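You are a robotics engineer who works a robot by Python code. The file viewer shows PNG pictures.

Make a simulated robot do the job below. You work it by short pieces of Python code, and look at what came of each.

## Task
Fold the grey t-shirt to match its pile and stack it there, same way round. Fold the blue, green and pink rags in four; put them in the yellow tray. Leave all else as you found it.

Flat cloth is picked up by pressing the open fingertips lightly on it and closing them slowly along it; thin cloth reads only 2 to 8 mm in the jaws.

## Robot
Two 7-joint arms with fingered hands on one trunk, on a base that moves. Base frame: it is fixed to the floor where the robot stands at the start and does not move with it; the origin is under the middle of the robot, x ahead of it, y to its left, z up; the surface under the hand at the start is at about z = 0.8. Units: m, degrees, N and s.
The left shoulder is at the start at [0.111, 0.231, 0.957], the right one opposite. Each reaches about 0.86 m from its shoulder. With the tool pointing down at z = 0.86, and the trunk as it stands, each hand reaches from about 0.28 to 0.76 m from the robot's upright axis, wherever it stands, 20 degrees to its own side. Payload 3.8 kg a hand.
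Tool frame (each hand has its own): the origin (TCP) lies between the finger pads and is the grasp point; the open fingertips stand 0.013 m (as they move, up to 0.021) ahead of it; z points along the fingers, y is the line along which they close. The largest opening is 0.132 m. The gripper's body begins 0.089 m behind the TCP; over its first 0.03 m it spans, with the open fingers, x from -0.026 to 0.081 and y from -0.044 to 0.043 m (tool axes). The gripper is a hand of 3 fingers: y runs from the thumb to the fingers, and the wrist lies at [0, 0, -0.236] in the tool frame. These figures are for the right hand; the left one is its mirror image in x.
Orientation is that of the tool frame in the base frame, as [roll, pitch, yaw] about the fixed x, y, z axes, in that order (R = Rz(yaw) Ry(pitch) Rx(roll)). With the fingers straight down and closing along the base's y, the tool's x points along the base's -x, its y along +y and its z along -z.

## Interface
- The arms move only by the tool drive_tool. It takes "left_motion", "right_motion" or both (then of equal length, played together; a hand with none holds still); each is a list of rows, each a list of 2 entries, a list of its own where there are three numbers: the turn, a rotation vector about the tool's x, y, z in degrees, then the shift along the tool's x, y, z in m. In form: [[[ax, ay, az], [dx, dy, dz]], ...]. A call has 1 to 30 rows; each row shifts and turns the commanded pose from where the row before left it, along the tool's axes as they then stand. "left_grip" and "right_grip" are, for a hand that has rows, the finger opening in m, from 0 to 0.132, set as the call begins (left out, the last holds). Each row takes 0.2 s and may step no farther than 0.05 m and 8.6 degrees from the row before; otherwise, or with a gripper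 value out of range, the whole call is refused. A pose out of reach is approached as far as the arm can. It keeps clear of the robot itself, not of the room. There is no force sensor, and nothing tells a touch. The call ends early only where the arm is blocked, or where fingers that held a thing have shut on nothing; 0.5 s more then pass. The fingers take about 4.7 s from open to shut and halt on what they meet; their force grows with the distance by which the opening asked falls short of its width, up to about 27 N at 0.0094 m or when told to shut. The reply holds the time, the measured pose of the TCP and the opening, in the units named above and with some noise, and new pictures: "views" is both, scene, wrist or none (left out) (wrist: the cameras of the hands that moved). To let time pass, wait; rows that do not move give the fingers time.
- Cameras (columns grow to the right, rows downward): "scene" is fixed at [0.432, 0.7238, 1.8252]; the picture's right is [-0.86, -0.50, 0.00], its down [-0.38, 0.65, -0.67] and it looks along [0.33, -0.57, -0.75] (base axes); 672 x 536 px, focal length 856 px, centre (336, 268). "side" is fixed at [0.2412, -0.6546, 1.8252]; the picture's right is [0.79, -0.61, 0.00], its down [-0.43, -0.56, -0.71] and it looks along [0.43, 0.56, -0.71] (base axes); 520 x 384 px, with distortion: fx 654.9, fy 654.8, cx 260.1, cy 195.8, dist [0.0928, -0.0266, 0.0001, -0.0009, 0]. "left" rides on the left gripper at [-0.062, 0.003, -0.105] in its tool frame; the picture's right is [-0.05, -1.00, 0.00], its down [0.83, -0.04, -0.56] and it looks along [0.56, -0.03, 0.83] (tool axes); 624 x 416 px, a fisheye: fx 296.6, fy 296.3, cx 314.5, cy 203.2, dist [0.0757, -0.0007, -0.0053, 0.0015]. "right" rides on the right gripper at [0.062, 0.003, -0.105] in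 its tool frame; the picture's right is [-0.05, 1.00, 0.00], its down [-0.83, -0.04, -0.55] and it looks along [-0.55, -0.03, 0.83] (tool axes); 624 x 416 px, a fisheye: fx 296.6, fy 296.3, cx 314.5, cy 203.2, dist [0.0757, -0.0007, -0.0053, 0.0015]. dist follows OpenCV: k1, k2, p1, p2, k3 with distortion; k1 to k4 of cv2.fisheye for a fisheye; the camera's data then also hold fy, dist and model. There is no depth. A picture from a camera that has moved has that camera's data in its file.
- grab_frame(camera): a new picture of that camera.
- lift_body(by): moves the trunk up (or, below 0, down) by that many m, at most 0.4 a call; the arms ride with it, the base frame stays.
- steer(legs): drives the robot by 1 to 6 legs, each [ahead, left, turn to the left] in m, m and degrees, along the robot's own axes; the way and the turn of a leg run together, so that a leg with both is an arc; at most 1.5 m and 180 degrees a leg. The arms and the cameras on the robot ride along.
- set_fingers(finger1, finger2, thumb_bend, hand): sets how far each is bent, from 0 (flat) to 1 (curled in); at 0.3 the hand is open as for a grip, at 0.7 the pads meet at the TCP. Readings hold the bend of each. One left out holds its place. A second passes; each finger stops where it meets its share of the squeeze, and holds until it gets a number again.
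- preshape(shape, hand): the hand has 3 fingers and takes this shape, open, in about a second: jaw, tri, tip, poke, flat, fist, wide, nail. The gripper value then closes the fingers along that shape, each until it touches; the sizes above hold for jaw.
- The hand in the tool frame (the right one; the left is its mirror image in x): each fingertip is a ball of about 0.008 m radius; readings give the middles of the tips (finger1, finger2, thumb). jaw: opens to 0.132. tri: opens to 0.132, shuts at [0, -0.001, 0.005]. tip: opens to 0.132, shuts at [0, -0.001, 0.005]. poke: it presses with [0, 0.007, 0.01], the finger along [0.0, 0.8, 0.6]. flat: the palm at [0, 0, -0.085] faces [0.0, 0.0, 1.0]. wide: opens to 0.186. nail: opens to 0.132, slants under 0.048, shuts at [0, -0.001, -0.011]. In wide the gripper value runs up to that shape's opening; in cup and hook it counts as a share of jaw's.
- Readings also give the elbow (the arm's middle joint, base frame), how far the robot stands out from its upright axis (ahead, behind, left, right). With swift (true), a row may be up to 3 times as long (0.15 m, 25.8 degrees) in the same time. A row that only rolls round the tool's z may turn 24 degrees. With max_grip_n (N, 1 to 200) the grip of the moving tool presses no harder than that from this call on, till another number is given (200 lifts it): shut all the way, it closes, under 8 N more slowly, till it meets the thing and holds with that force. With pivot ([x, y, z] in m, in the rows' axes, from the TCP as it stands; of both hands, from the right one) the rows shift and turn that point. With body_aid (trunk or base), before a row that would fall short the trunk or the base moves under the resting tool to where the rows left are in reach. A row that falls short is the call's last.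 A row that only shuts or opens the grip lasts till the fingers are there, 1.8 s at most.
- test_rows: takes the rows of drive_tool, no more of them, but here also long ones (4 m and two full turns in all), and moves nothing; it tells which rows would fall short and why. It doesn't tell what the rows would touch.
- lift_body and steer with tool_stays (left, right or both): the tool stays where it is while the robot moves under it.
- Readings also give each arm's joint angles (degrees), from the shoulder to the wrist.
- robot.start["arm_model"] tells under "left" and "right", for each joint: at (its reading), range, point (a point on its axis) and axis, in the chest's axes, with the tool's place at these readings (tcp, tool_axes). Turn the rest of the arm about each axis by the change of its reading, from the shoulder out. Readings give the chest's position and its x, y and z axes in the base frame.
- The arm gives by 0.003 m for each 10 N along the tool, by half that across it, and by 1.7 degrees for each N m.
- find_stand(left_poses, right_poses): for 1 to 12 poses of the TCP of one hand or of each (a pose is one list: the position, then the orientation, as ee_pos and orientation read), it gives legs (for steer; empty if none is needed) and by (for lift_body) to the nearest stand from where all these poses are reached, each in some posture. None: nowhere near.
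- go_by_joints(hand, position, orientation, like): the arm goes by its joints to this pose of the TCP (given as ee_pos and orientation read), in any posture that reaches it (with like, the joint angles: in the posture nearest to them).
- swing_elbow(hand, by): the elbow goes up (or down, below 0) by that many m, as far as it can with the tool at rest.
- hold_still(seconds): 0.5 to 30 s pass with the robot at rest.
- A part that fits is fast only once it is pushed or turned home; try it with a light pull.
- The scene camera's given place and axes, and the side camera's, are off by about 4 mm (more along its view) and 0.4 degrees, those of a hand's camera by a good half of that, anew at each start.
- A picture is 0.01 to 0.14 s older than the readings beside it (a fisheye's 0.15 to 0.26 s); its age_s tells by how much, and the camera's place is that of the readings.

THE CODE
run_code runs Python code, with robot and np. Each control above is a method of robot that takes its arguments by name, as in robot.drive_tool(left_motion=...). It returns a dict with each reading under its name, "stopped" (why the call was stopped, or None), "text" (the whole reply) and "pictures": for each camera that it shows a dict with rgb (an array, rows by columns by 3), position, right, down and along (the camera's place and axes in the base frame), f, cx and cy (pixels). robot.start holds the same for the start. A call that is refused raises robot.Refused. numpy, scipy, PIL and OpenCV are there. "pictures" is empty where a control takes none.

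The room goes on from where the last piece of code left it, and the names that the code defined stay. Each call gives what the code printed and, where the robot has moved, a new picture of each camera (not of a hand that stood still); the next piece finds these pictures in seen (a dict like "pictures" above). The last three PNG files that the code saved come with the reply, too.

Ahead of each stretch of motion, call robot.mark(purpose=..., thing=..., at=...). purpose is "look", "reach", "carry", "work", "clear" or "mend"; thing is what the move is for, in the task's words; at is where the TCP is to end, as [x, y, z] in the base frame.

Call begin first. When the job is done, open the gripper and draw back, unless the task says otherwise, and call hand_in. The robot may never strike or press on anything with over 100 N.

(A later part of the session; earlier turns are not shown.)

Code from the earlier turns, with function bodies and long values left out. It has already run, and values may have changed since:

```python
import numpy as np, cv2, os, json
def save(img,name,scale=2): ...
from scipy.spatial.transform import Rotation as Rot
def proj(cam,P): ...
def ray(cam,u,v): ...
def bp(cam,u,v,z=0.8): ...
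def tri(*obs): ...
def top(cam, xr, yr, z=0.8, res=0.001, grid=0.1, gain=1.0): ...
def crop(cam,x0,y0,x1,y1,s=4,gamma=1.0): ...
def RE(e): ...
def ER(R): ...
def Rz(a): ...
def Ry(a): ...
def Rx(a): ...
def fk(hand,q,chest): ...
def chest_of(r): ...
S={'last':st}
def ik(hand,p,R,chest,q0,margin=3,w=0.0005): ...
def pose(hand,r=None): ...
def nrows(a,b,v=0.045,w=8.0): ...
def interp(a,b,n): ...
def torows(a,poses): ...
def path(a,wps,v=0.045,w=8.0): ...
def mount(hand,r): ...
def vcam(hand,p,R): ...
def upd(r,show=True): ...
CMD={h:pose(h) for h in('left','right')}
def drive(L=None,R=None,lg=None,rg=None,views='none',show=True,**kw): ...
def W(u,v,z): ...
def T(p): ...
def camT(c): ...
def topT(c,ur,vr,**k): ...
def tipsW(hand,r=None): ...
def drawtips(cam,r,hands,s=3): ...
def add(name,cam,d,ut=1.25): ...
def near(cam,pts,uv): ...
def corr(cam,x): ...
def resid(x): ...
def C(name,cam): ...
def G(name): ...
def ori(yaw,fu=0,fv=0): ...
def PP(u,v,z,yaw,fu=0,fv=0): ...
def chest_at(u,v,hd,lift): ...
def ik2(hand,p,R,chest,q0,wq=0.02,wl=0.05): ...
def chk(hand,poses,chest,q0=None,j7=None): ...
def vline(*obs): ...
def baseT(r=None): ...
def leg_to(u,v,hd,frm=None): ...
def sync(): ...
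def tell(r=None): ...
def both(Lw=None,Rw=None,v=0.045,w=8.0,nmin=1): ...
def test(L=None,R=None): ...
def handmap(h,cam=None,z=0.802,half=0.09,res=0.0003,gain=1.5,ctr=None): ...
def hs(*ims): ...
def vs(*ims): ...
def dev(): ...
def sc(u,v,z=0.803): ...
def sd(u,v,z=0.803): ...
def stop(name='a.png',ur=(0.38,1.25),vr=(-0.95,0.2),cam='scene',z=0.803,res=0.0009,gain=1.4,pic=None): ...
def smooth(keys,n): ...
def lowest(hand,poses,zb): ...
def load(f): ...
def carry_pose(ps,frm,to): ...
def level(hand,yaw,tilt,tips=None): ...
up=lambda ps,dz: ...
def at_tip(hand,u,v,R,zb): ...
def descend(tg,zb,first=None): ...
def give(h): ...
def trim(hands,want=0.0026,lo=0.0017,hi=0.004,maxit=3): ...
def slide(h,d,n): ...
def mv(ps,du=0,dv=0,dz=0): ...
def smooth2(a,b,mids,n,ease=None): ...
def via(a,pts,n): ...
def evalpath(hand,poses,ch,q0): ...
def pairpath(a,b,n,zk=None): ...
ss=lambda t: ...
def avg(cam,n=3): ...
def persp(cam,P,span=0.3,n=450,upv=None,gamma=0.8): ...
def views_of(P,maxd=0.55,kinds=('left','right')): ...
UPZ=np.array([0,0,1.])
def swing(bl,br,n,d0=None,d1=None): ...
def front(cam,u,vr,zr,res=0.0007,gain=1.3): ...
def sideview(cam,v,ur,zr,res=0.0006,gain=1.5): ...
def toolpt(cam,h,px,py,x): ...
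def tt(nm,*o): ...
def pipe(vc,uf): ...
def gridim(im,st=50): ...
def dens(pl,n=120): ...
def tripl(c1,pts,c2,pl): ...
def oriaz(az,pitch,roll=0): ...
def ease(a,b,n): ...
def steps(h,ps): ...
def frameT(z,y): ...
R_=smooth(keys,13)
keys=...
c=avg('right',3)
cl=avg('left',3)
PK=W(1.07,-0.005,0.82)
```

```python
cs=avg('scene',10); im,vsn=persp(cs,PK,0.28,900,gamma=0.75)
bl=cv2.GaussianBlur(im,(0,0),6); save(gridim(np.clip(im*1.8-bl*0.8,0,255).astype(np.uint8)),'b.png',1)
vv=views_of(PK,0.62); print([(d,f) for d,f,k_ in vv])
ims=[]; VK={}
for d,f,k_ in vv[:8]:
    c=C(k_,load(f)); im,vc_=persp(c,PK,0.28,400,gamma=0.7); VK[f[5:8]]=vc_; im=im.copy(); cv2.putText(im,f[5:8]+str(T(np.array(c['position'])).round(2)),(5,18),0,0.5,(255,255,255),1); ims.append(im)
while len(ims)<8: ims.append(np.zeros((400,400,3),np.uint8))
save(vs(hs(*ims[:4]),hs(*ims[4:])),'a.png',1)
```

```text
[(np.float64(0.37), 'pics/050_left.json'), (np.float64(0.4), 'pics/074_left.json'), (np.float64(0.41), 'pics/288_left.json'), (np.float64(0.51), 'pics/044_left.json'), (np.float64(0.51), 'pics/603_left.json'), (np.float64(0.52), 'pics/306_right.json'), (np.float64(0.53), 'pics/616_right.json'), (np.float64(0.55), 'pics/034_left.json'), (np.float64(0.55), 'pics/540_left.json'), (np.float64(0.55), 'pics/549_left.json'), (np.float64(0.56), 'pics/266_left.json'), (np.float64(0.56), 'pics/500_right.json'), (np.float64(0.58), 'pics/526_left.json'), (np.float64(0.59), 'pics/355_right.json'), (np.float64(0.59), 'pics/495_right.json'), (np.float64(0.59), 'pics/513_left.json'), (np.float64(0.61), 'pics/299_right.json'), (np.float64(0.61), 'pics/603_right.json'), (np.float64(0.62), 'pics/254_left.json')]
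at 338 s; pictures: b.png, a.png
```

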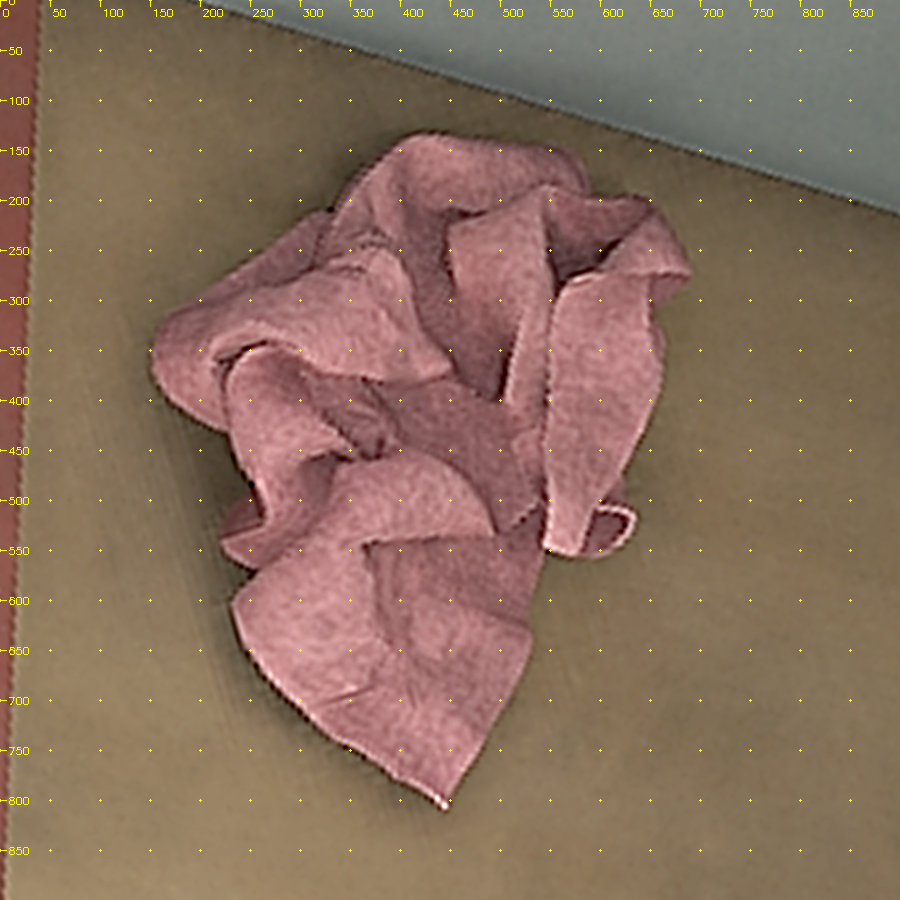

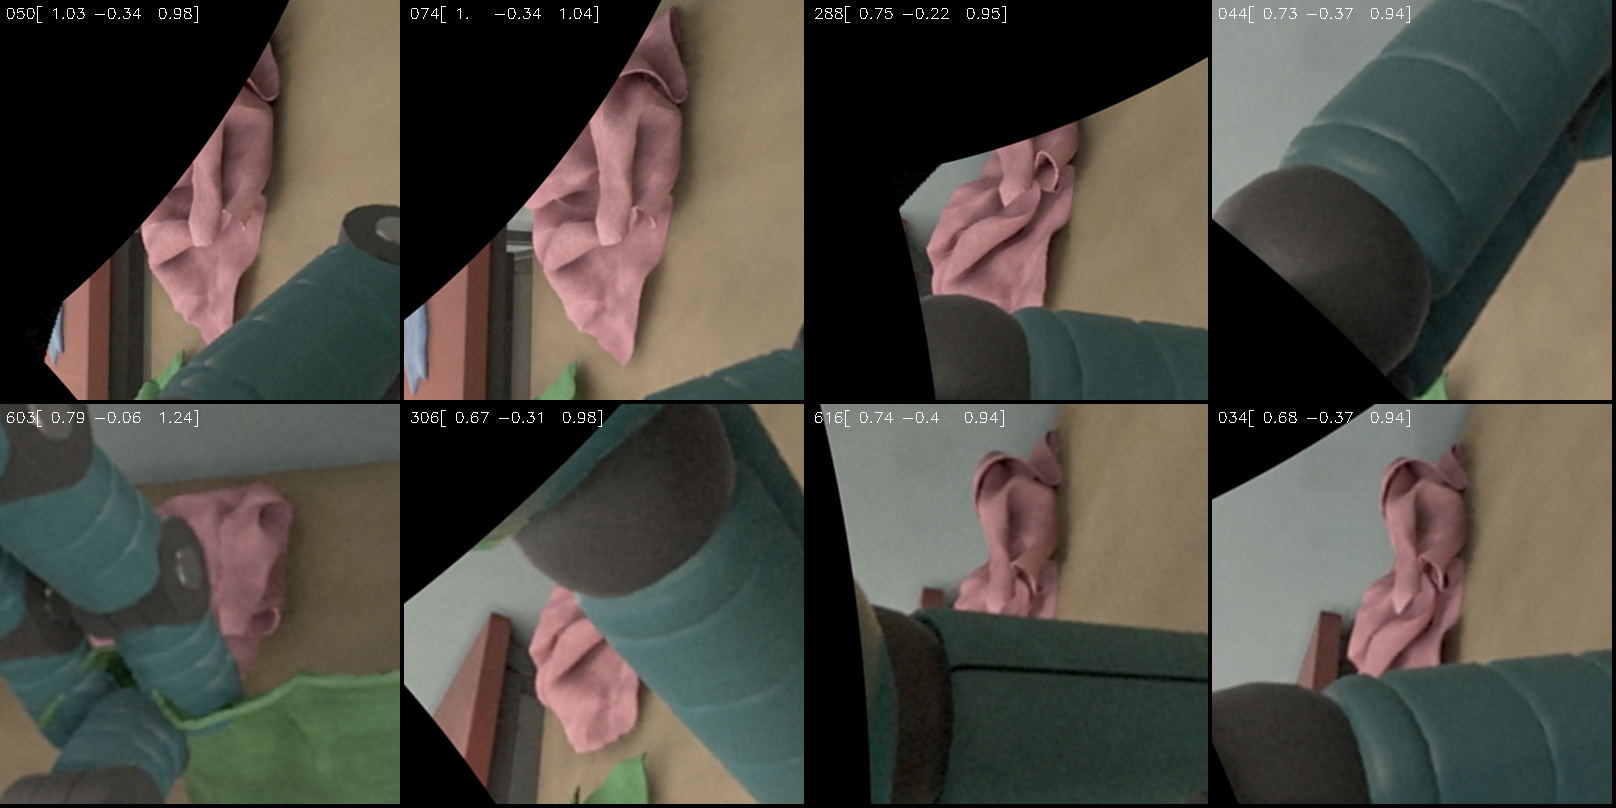

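```python
B3=(0.255,-0.13,-16)
RA=level('left',-5,-22); print(T(RA[:,2]).round(2),T(RA[:,1]).round(2))
chk('left',[(W(0.96,0.0,0.885),RA),(W(0.985,0.0,0.812),RA)],chest_at(*B3,0.23),[100,40,-100,60,-90,60,-30])
robot.mark(purpose='reach',thing='pink rag (its free corner)',at=W(0.982,0.0,0.815).round(3).tolist())
r=robot.steer(legs=[leg_to(*B3)]); upd(r,False); sync(); tell()
HL=(W(0.945,0.0,0.895),RA); HR=PP(0.66,-0.42,1.0,85,8,25)
m=both([HL],[HR],v=0.035)
ok=test(**m) and test(L=[HL,(W(0.985,0.0,0.81),RA)])
if ok:
    drive(**m,lg=0.045,rg=0.035,show=False); tell()
    pl=robot.grab_frame(camera='left')['pictures']['left']; cl=avg('left',3)
    im,vl1=persp(cl,W(0.98,0.0,0.81),0.16,640,gamma=0.7)
    save(hs(gridim(im),handmap('left',pl,z=0.81,half=0.08,res=0.00025,ctr=(0.98,0.0))),'a.png',1)
```

```text
[ 0.38  0.05 -0.92] [0.09 0.99 0.09]
  l [0.96  0.    0.885] [  97.   62.  -95.   80. -103.   60.  -34.] err 0.000 0.0 elbow [0.68 0.19 1.2 ] wrist [ 0.87 -0.01  1.1 ] 
  l [ 0.985 -0.     0.812] [  89.   54.  -92.   66. -105.   54.  -39.] err 0.000 0.0 elbow [0.68 0.16 1.15] wrist [ 0.89 -0.01  1.03] 
base T [  0.249  -0.122 -15.6  ] out [0.53, 0.28, 0.47, 0.52] stopped None t 340.5 chest z 1.1747
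  l [ 0.707  -0.0916  1.02  ] z [ 0.18 -0.14 -0.97] y [ 0.28  0.96 -0.08] w 0.0498 elb [0.58 0.19 1.39] q [138, 64, -125, 120, -73, 49, -21]
  r [ 0.6215 -0.5105  1.0208] z [-0.  0. -1.] y [-0.79  0.61  0.01] w 0.0325 elb [ 0.36 -0.61  1.35] q [128, 72, -120, 102, -63, 70, 63]
every row is in reach
every row is in reach
base T [  0.249  -0.122 -15.6  ] out [0.68, 0.28, 0.45, 0.54] stopped None t 343.1 chest z 1.1749
  l [0.9451 0.0011 0.8943] z [ 0.38  0.05 -0.92] y [0.09 0.99 0.1 ] w 0.0455 elb [0.66 0.15 1.26] q [108, 53, -122, 76, -84, 46, -35]
  r [ 0.6611 -0.4196  0.9997] z [ 0.14  0.42 -0.9 ] y [-0.99  0.11 -0.1 ] w 0.0355 elb [ 0.36 -0.63  1.3 ] q [112, 74, -106, 101, -50, 54, 23]
at 343 s; pictures: scene, right, left, side, a.png
```

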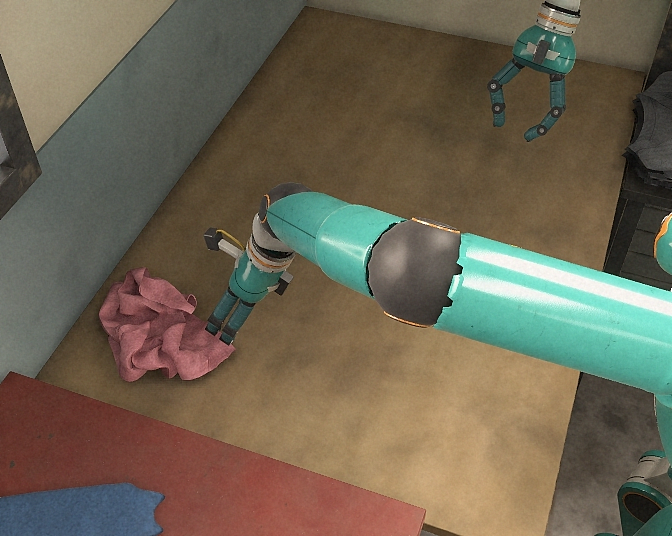

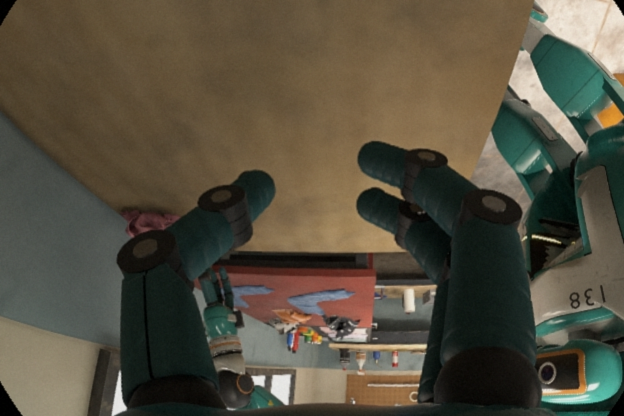

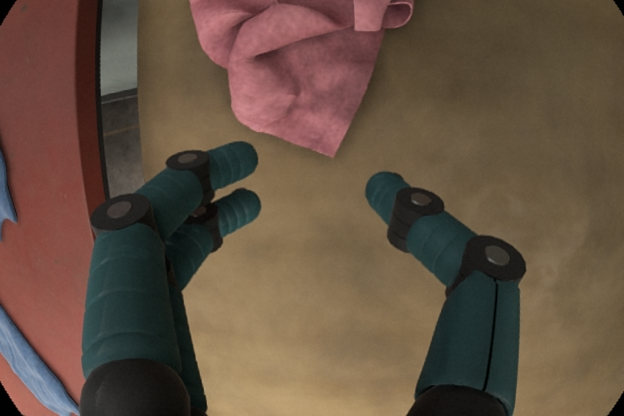

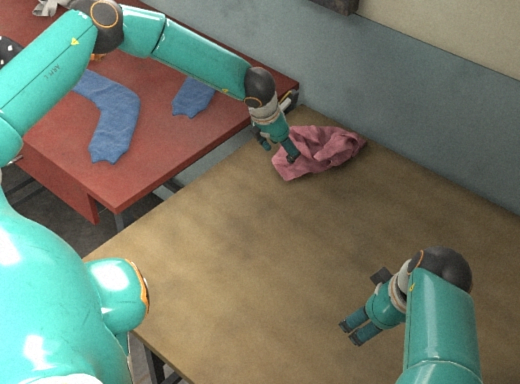

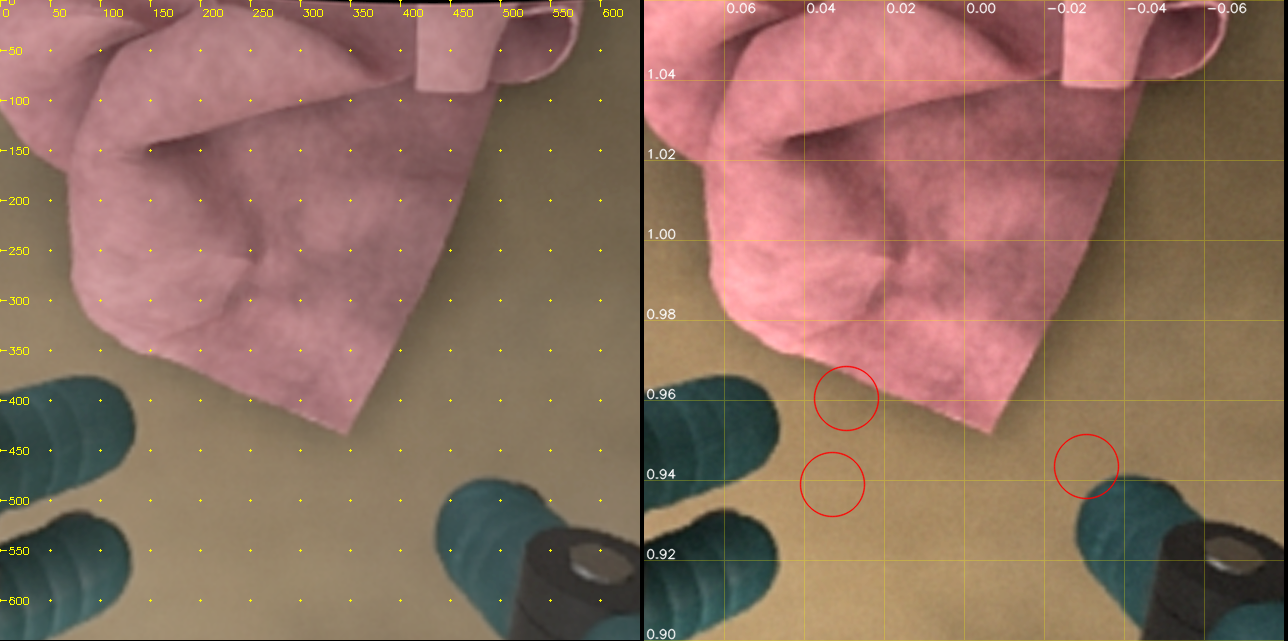

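```python
RA=level('left',18,-24); print(T(RA[:,2]).round(2),T(RA[:,1]).round(2))
e=at_tip('left',0.986,0.004,RA,0.7955)
L=interp(CMD['left'],up(e,0.024),4)+[up(e,0.01),up(e,0.003),e]
if test(L=L):
    drive(L=L,lg=0.038,show=False); trim(['left'],want=0.0025); dev()
    save(crop(avg('left',2),170,60,470,300,3,0.75),'a.png',1)
```

```text
[ 0.36  0.21 -0.91] [-0.31  0.95  0.1 ]
every row is in reach
give {'left': np.float64(1.2)}
give {'left': np.float64(3.1)}
left dev mm [ 1.  -0.7  3.1] rot [ 0.3 -0.2 -0.1] w 0.0375 tips [[-12.6, 26.8, 5.5], [12.3, 27.1, 4.9], [1.2, -27.4, 3.6]] tipz [0.8058 0.7962 0.7969] [0.58, 0.59, 0.59]
right dev mm [-0.1 -0.7 -1.3] rot [0.1 0.1 0.2] w 0.0355 tips [[12.4, 25.0, 4.8], [-12.7, 24.1, 5.1], [0.3, -26.9, 4.0]] tipz [0.9786 0.9892 0.9896] [0.59, 0.59, 0.59]
at 345 s; pictures: scene, left, side, a.png
```

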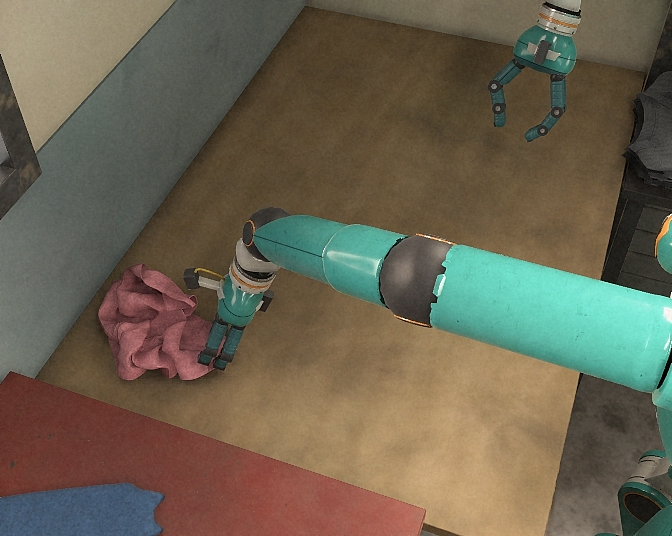

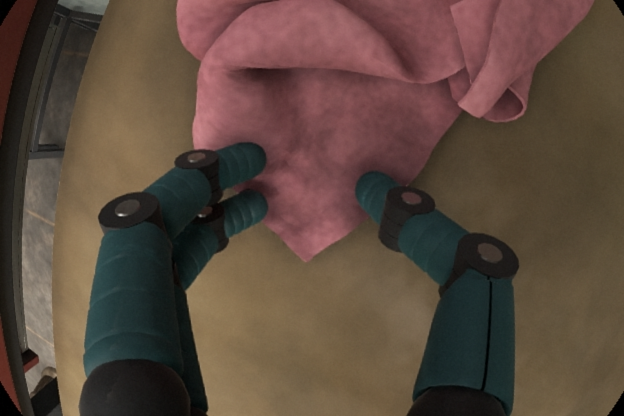

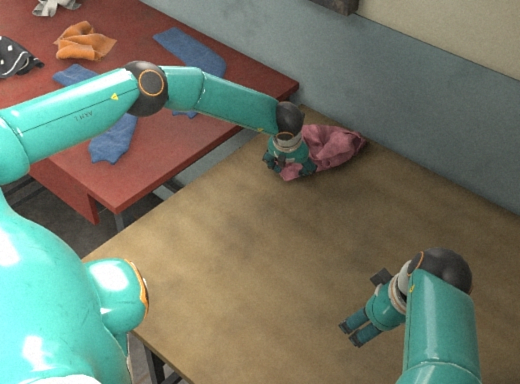

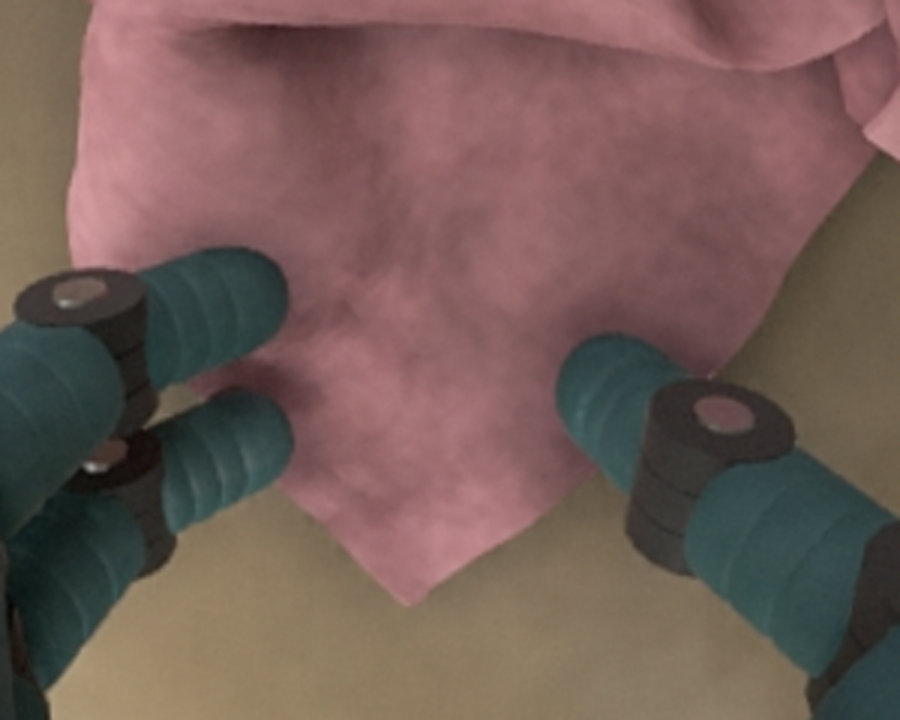

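```python
drive(L=[CMD['left']]*2,lg=0.0,show=False); dev()
c1=G('left')
robot.mark(purpose='work',thing='pink rag (lift it so it hangs open)',at=W(0.85,-0.11,1.25).round(3).tolist())
a=CMD['left']
drive(L=[mv(a,-0.002,0,0.01),mv(a,-0.007,-0.001,0.028),mv(a,-0.015,-0.004,0.052),mv(a,-0.025,-0.01,0.08)],show=False); dev()
save(hs(crop(c1,190,70,450,290,2.7,0.7),crop(avg('left',2),190,70,450,290,2.7,0.7)),'a.png',1)
```

```text
left dev mm [0.4 2.4 4.1] rot [-0.7 -0.   0.2] w 0.0 tips [[-11.8, 4.0, 6.8], [12.1, 18.9, 5.3], [0.2, -4.4, 5.1]] tipz [0.8032 0.7966 0.799 ] [0.71, 0.63, 0.7]
right dev mm [ 0.  -0.4 -0.8] rot [0.1 0.1 0.2] w 0.0355 tips [[12.4, 25.0, 4.8], [-12.7, 24.1, 5.1], [0.3, -26.9, 4.0]] tipz [0.9791 0.9897 0.9901] [0.59, 0.59, 0.59]
left dev mm [ 0.4 -0.3 -0.7] rot [-0.1  0.1  0. ] w 0.0037 tips [[-12.2, 5.1, 5.3], [11.7, 14.3, 5.7], [0.2, -7.4, 1.6]] tipz [0.88   0.8709 0.8771] [0.71, 0.66, 0.69]
right dev mm [ 0.9 -0.7 -0.7] rot [0.1 0.1 0.2] w 0.0355 tips [[12.4, 25.0, 4.8], [-12.7, 24.1, 5.1], [0.3, -26.9, 4.0]] tipz [0.9792 0.9898 0.9902] [0.59, 0.59, 0.59]
at 350 s; pictures: scene, left, side, a.png
```

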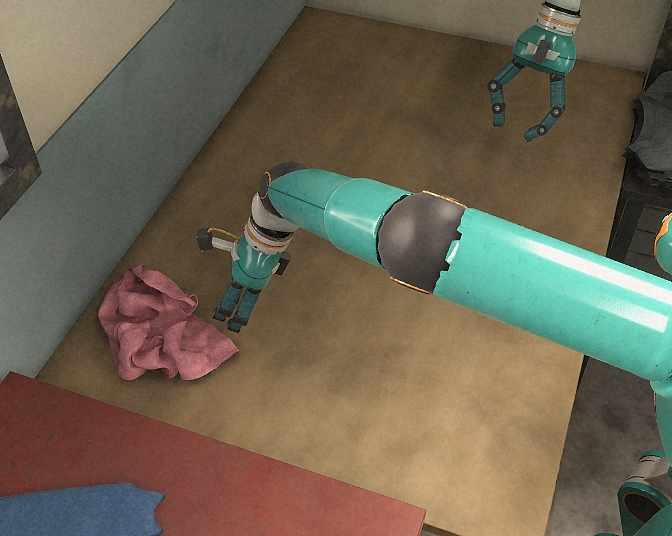

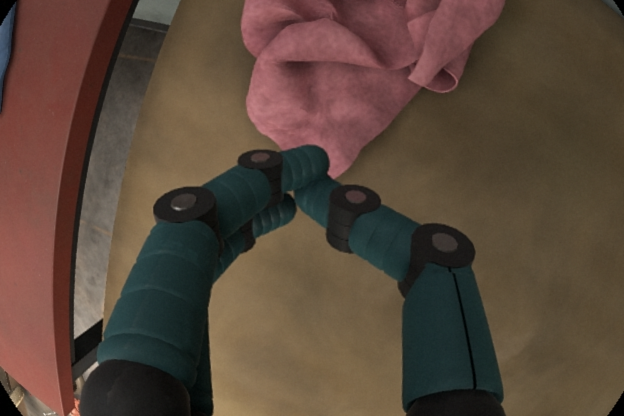

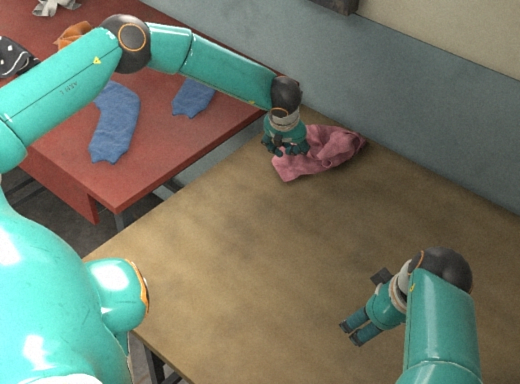

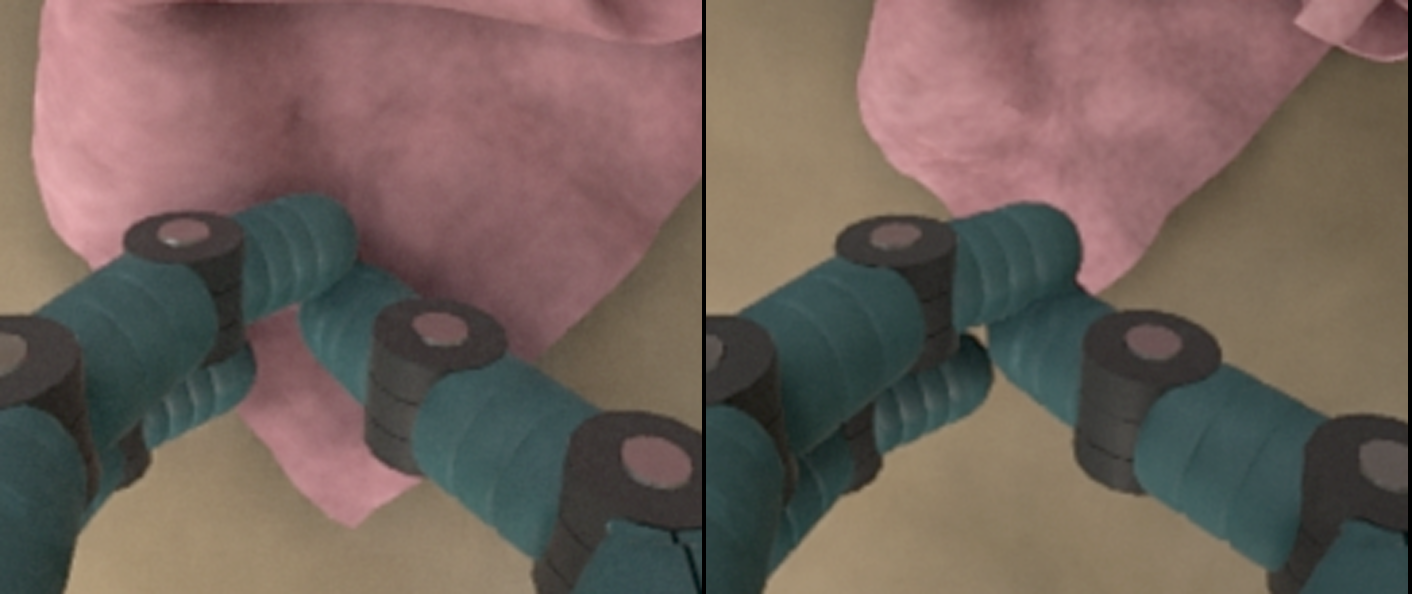

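```python
b=baseT()
for lift in (0.15,0.12,0.09,0.05):
    print(lift); chk('left',[(W(0.984,0.004,0.89),level('left',18,-4)),(W(0.984,0.004,0.812),level('left',18,-4))],chest_at(*b,lift),S['last']['left_joint angles'])
pl=robot.grab_frame(camera='left')['pictures']['left']
save(handmap('left',pl,z=0.81,half=0.08,res=0.00025,ctr=(0.98,0.0)),'a.png',1)
print(S['last']['trunk travel left (down, up)'])
```

```text
0.15
  l [0.984 0.004 0.89 ] [ 116.   53. -100.   46.  -71.   81.  -40.] err 0.000 0.0 elbow [0.7  0.12 1.15] wrist [ 0.97 -0.01  1.13] 
  l [0.984 0.004 0.812] [107.  50. -95.  45. -77.  76. -40.] err 0.000 0.0 elbow [0.71 0.12 1.11] wrist [ 0.97 -0.01  1.05] 
0.12
  l [0.984 0.004 0.89 ] [ 122.   56. -101.   50.  -71.   84.  -39.] err 0.000 0.0 elbow [0.71 0.13 1.14] wrist [ 0.97 -0.01  1.13] 
  l [0.984 0.004 0.812] [112.  55. -95.  51. -76.  78. -37.] err 0.000 0.0 elbow [0.71 0.13 1.1 ] wrist [ 0.97 -0.01  1.05] 
0.09
  l [0.984 0.004 0.89 ] [ 128.   58. -101.   52.  -71.   87.  -38.] err 0.000 0.0 elbow [0.71 0.13 1.13] wrist [ 0.97 -0.01  1.13] 
  l [0.984 0.004 0.812] [118.  58. -96.  55. -76.  80. -36.] err 0.000 0.0 elbow [0.71 0.14 1.08] wrist [ 0.97 -0.01  1.05] 
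0.05
  l [0.984 0.004 0.89 ] [ 136.   61. -101.   53.  -71.   91.  -38.] err 0.000 0.0 elbow [0.71 0.14 1.1 ] wrist [ 0.97 -0.01  1.13] 
  l [0.984 0.004 0.812] [126.  62. -96.  59. -76.  84. -34.] err 0.000 0.0 elbow [0.72 0.15 1.06] wrist [ 0.97 -0.01  1.05] 
[-0.47, 0.011]
at 350 s; pictures: a.png
```

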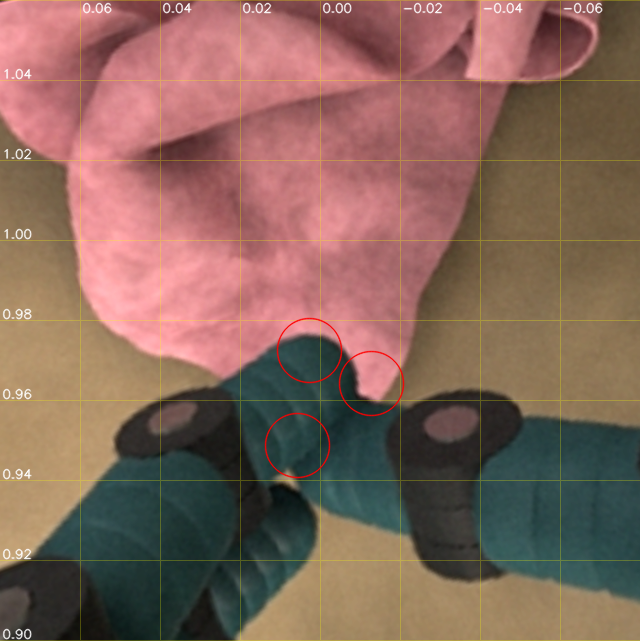

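```python
for tl in(-12,-8,-4,0):
    print(tl); Rr=level('left',18,tl); test(L=[(W(0.98,0.004,0.86),Rr),(W(0.984,0.004,0.808),Rr)])
```

```text
-12
every row is in reach
-8
left hand would fall short: row 2 (row 2: the arm is stretched; short by 0.043 m and 0.0 degrees; the last pose is in reach with the trunk moved by -0.1 m; with body_aid the robot looks for a place from which the rows are in reach)
-4
left hand would fall short: row 1, 2 (row 1: the arm is stretched; short by 0.005 m and 3.0 degrees; the last pose is in reach with the trunk moved by -0.15 m; with body_aid the robot looks for a place from which the rows are in reach)
0
left hand would fall short: row 1, 2 (row 1: the arm is stretched; short by 0.009 m and 6.0 degrees; the last pose is in reach with the trunk moved by -0.05 m; with body_aid the robot looks for a place from which the rows are in reach)
at 350 s; pictures: scene, side
```

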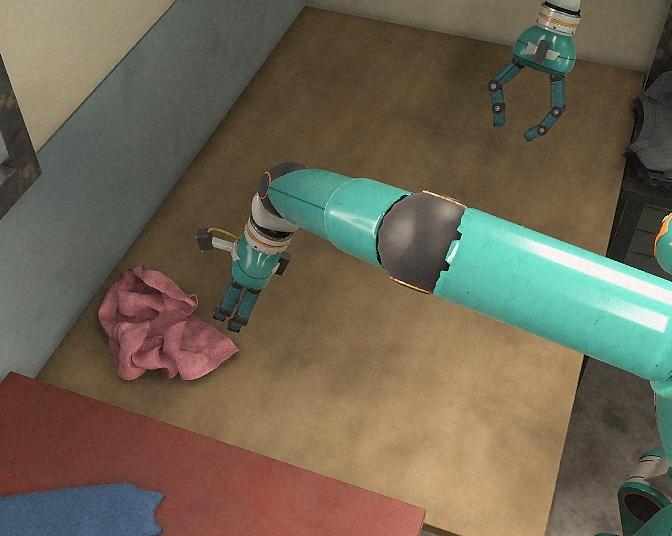

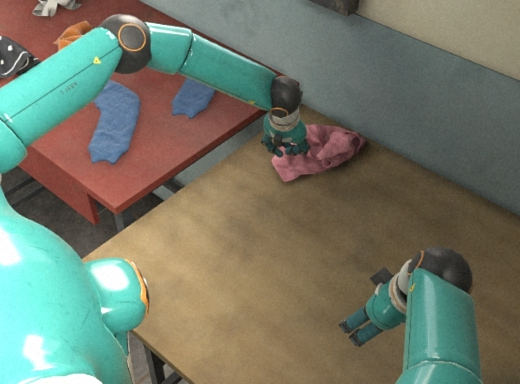

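```python
robot.mark(purpose='mend',thing='pink rag (first pinch missed its corner)',at=W(0.982,0.003,0.812).round(3).tolist())
r=robot.lift_body(by=-0.12,tool_stays='both'); upd(r,False); sync(); tell()
RA=level('left',20,-3)
hov=(W(0.978,0.003,0.85),RA)
L=interp(CMD['left'],hov,4)
if test(L=L+[(W(0.982,0.003,0.806),RA)]):
    drive(L=L,lg=0.04,show=False); dev(); tell()
    pl=robot.grab_frame(camera='left')['pictures']['left']
    save(handmap('left',pl,z=0.806,half=0.08,res=0.00025,ctr=(0.98,0.0)),'a.png',1)
```

```text
base T [  0.249  -0.122 -15.6  ] out [0.69, 0.28, 0.46, 0.56] stopped None t 352.2 chest z 1.0527
  l [ 0.9616 -0.0056  0.8881] z [ 0.36  0.21 -0.91] y [-0.31  0.95  0.1 ] w 0.0025 elb [0.68 0.15 1.2 ] q [143, 63, -124, 85, -85, 67, -10]
  r [ 0.6601 -0.4202  0.9999] z [ 0.14  0.42 -0.9 ] y [-0.99  0.11 -0.1 ] w 0.0355 elb [ 0.36 -0.66  1.19] q [141, 88, -95, 109, -50, 72, 36]
every row is in reach
left dev mm [-0.6 -0.6 -1.1] rot [-0.1  0.  -0.1] w 0.039 tips [[-11.9, 27.7, 5.0], [11.9, 27.7, 5.2], [0.6, -29.4, 4.3]] tipz [0.8374 0.8359 0.8357] [0.58, 0.58, 0.58]
right dev mm [ 0.2  0.2 -0.4] rot [0. 0. 0.] w 0.0355 tips [[12.4, 25.0, 4.8], [-12.7, 24.1, 5.1], [0.3, -26.9, 4.0]] tipz [0.9794 0.99   0.9904] [0.59, 0.59, 0.59]
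base T [  0.249  -0.122 -15.6  ] out [0.74, 0.28, 0.44, 0.56] stopped None t 353.5 chest z 1.0527
  l [0.9774 0.0024 0.8489] z [ 0.04  0.05 -1.  ] y [-0.34  0.94  0.03] w 0.039 elb [0.71 0.13 1.14] q [129, 58, -114, 57, -62, 76, -36]
  r [ 0.6604 -0.4201  0.9995] z [ 0.14  0.42 -0.9 ] y [-0.99  0.11 -0.1 ] w 0.0355 elb [ 0.36 -0.66  1.19] q [141, 88, -95, 109, -50, 72, 36]
at 354 s; pictures: scene, left, side, a.png
```

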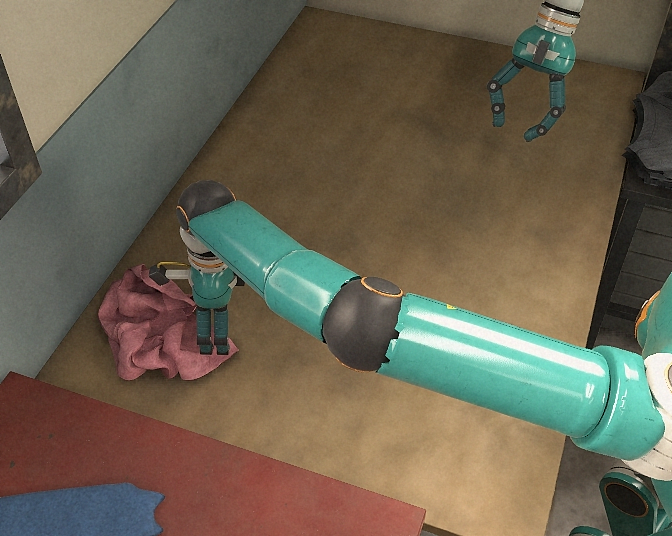

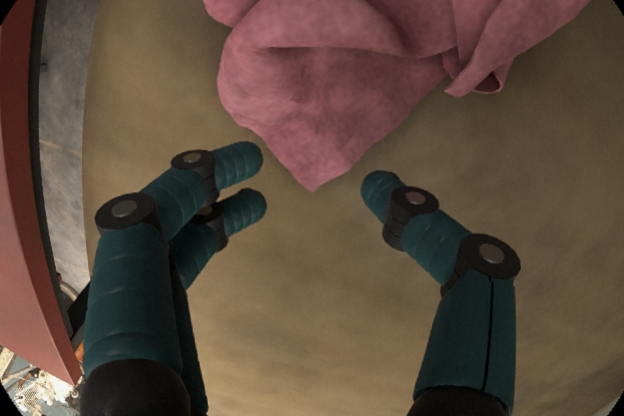

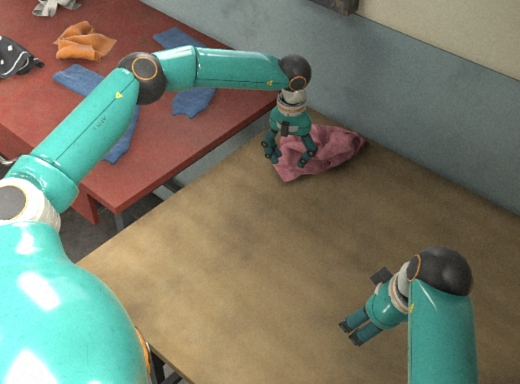

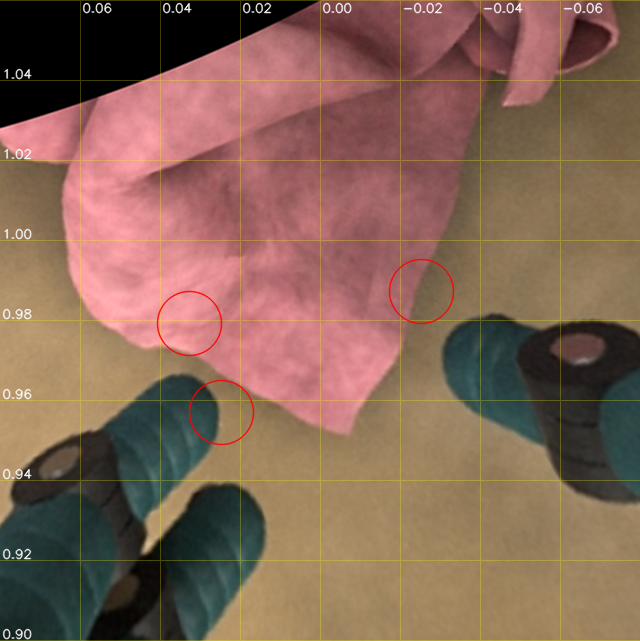

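```python
e=at_tip('left',0.986,0.008,RA,0.7975)
L=[up(e,0.02),up(e,0.009),up(e,0.003),e]
drive(L=L,lg=0.036,show=False); trim(['left'],want=0.002,lo=0.0013,hi=0.003); dev()
save(crop(avg('left',2),170,60,470,300,3,0.75),'a.png',1)
```

```text
give {'left': np.float64(-0.7)}
give {'left': np.float64(1.6)}
left dev mm [ 0.2 -0.5  1.6] rot [ 0.1 -0.3  0. ] w 0.0365 tips [[-11.4, 26.0, 4.7], [11.7, 26.3, 5.2], [0.3, -25.6, 4.4]] tipz [0.7979 0.7961 0.7962] [0.59, 0.59, 0.59]
right dev mm [-0.1  0.  -0.5] rot [0. 0. 0.] w 0.0355 tips [[12.4, 25.0, 4.8], [-12.7, 24.1, 5.1], [0.3, -26.9, 4.0]] tipz [0.9793 0.9899 0.9903] [0.59, 0.59, 0.59]
at 355 s; pictures: scene, left, side, a.png
```

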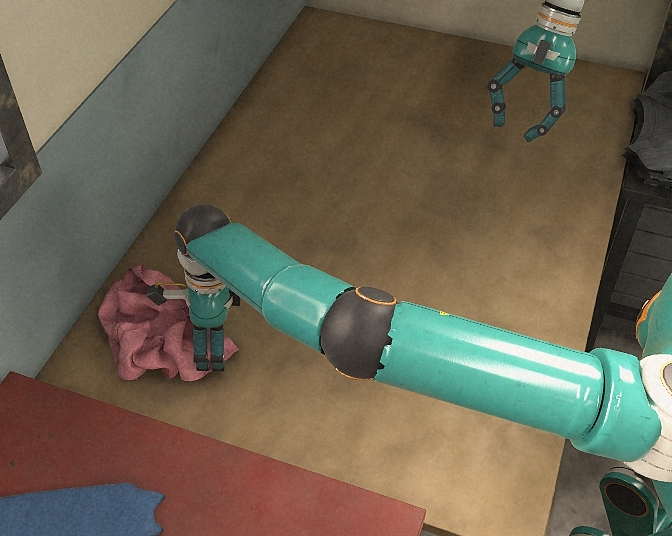

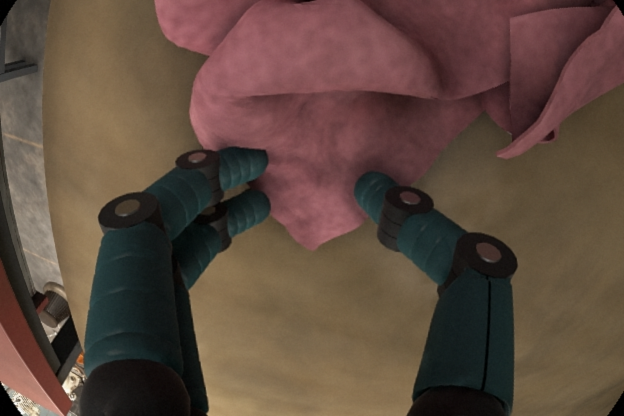

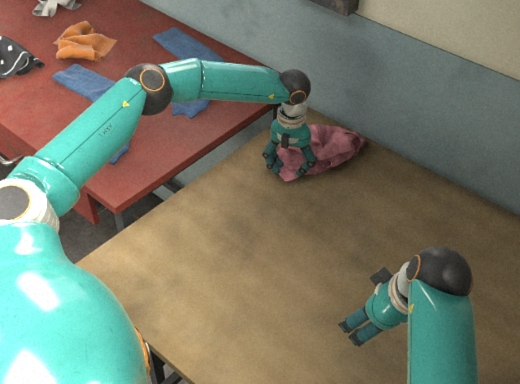

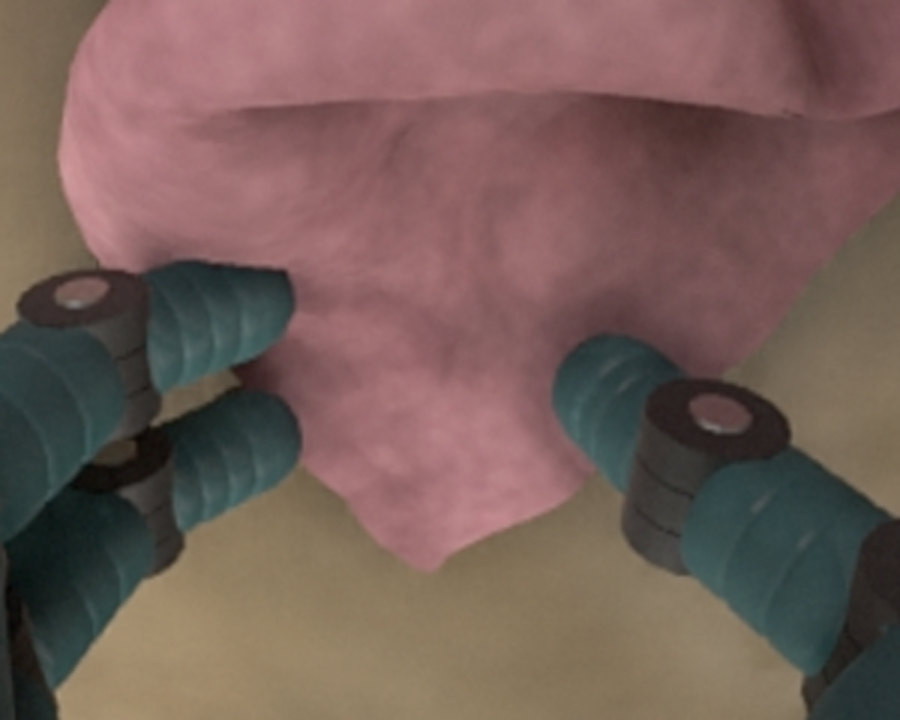

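```python
p0,R0=CMD['left']; a=(p0+np.array([0,0,-0.001]),R0@Rot.from_rotvec([0,0,0]).as_matrix())
RA2=ori(20)@Ry(-3); print(T(RA2[:,1]).round(3),T(R0[:,1]).round(3))
a=(a[0],RA2)
drive(L=interp(CMD['left'],a,3),lg=0.0,show=False); dev()
save(crop(avg('left',2),170,60,470,300,3,0.75),'a.png',1)
```

```text
[-0.342  0.94   0.   ] [-0.342  0.939  0.028]
left dev mm [-0.1 -0.8  2.2] rot [-0.1 -0.   0. ] w 0.0195 tips [[-12.0, 17.0, 4.9], [12.3, 16.4, 4.5], [-0.3, -18.3, 3.4]] tipz [0.7967 0.7958 0.7975] [0.65, 0.65, 0.64]
right dev mm [ 0.1 -0.1 -0.5] rot [-0.1 -0.  -0. ] w 0.0355 tips [[12.4, 25.0, 4.8], [-12.7, 24.1, 5.1], [0.3, -26.9, 4.0]] tipz [0.9793 0.9899 0.9903] [0.59, 0.59, 0.59]
at 356 s; pictures: scene, left, side, a.png
```

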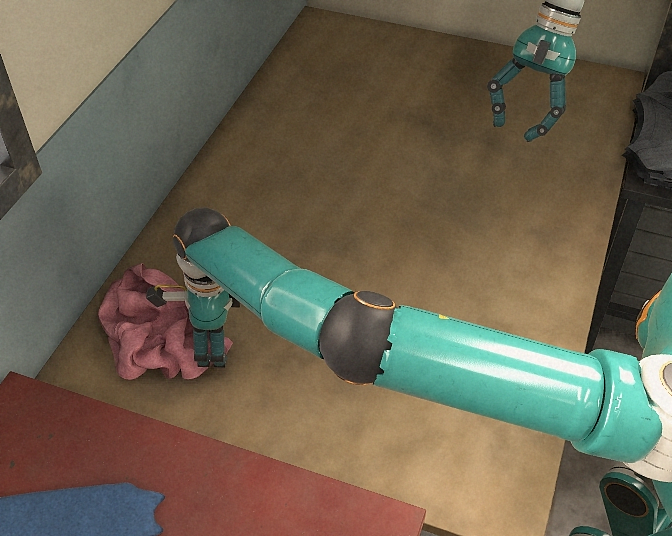

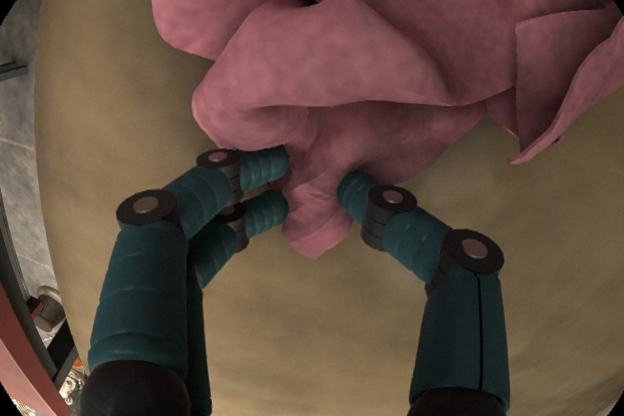

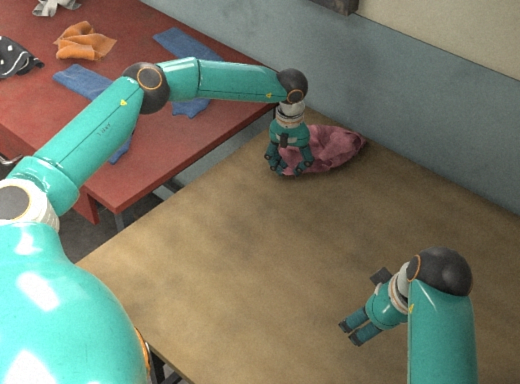

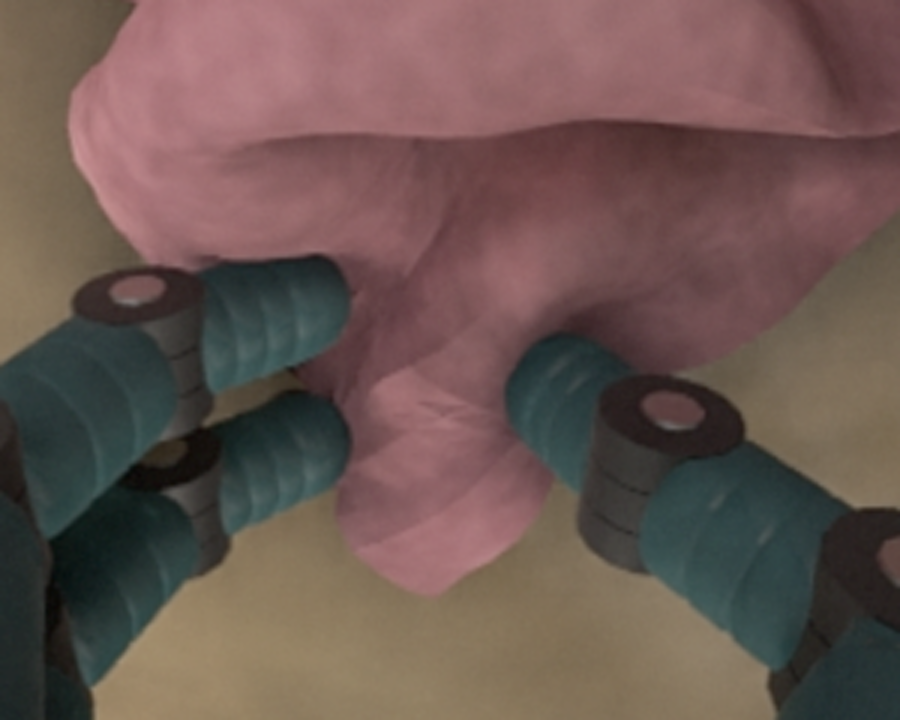

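```python
drive(L=[CMD['left']]*2,lg=0.0,show=False); dev()
save(crop(avg('left',2),170,60,470,300,3,0.75),'a.png',1)
```

```text
left dev mm [-0.1 -1.3  2.8] rot [ 0.1 -0.1  0. ] w 0.0 tips [[-11.7, 4.5, 6.1], [11.7, 4.9, 5.6], [-0.1, -7.9, 4.2]] tipz [0.796  0.7953 0.7973] [0.71, 0.71, 0.7]
right dev mm [-0.  -0.2 -0.4] rot [-0.1 -0.  -0. ] w 0.0355 tips [[12.4, 25.0, 4.8], [-12.7, 24.1, 5.1], [0.3, -26.9, 4.0]] tipz [0.9794 0.99   0.9904] [0.59, 0.59, 0.59]
at 358 s; pictures: scene, left, side, a.png
```

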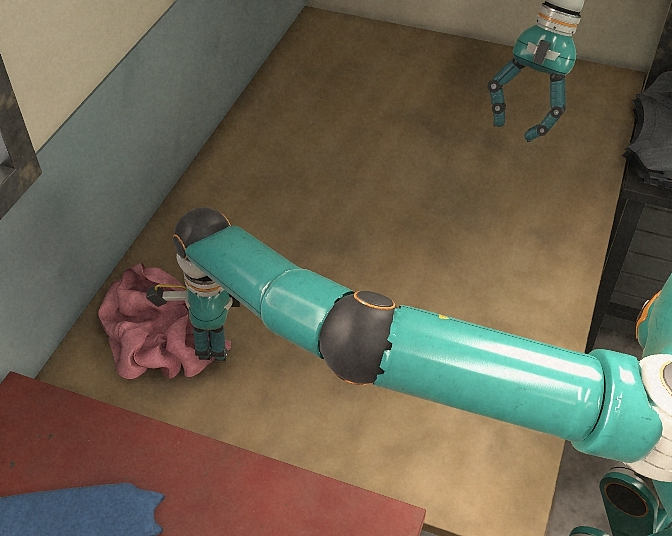

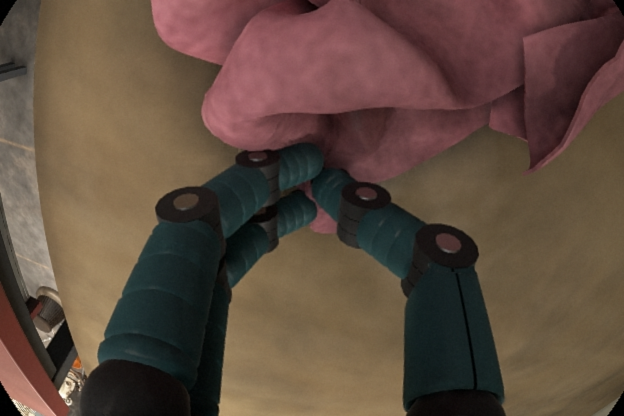

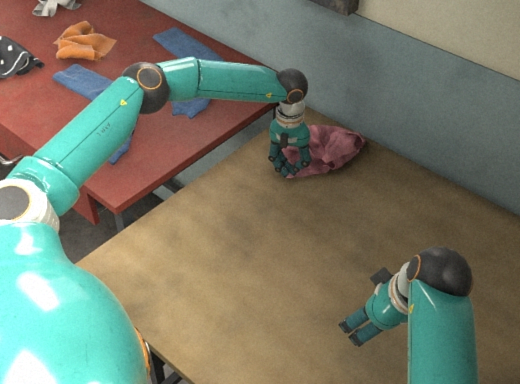

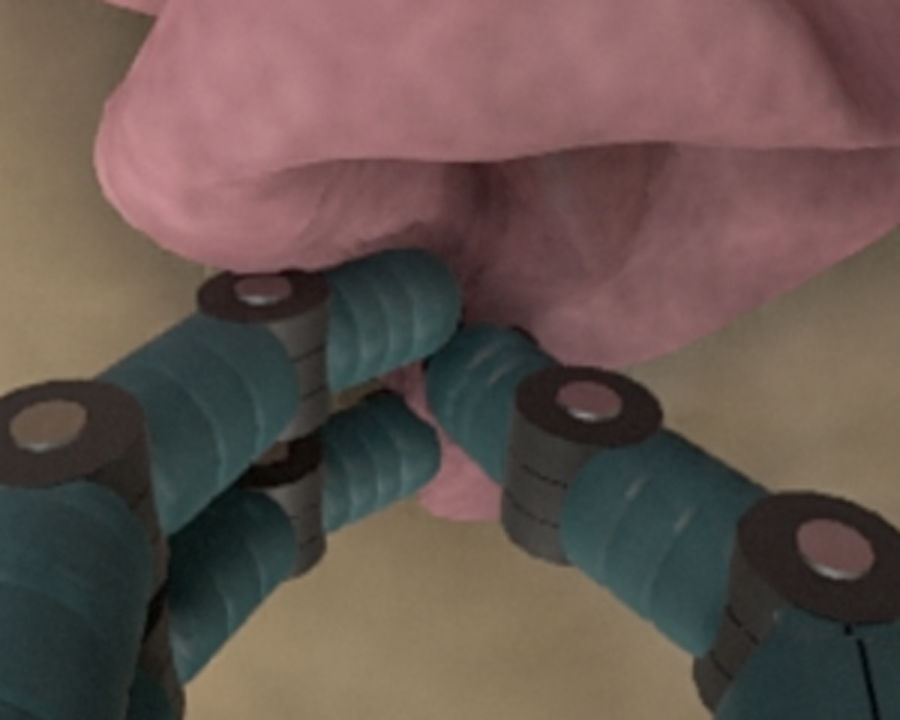

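```python
robot.mark(purpose='work',thing='pink rag (lift it so it hangs open)',at=W(0.85,-0.11,1.25).round(3).tolist())
a=CMD['left']
drive(L=[mv(a,0,0,0.007),mv(a,-0.002,0,0.017),mv(a,-0.005,-0.001,0.03),mv(a,-0.01,-0.003,0.045)],show=False); dev()
save(hs(crop(avg('left',2),170,60,470,300,2.5,0.7),persp(avg('scene',2),W(0.99,0,0.84),0.16,600,UPZ)[0]),'a.png',1)
```

```text
left dev mm [-1.1 -0.2 -1.2] rot [-0.1 -0.   0. ] w 0.0 tips [[-11.7, 4.5, 6.1], [11.7, 4.9, 5.6], [-0.1, -5.9, 3.2]] tipz [0.837  0.8363 0.8393] [0.71, 0.72, 0.7]
right dev mm [ 0.5 -0.1 -0.6] rot [-0.1 -0.  -0. ] w 0.0355 tips [[12.4, 25.0, 4.8], [-12.7, 24.1, 5.1], [0.3, -26.9, 4.0]] tipz [0.9792 0.9898 0.9902] [0.59, 0.59, 0.59]
at 360 s; pictures: scene, left, side, a.png
```

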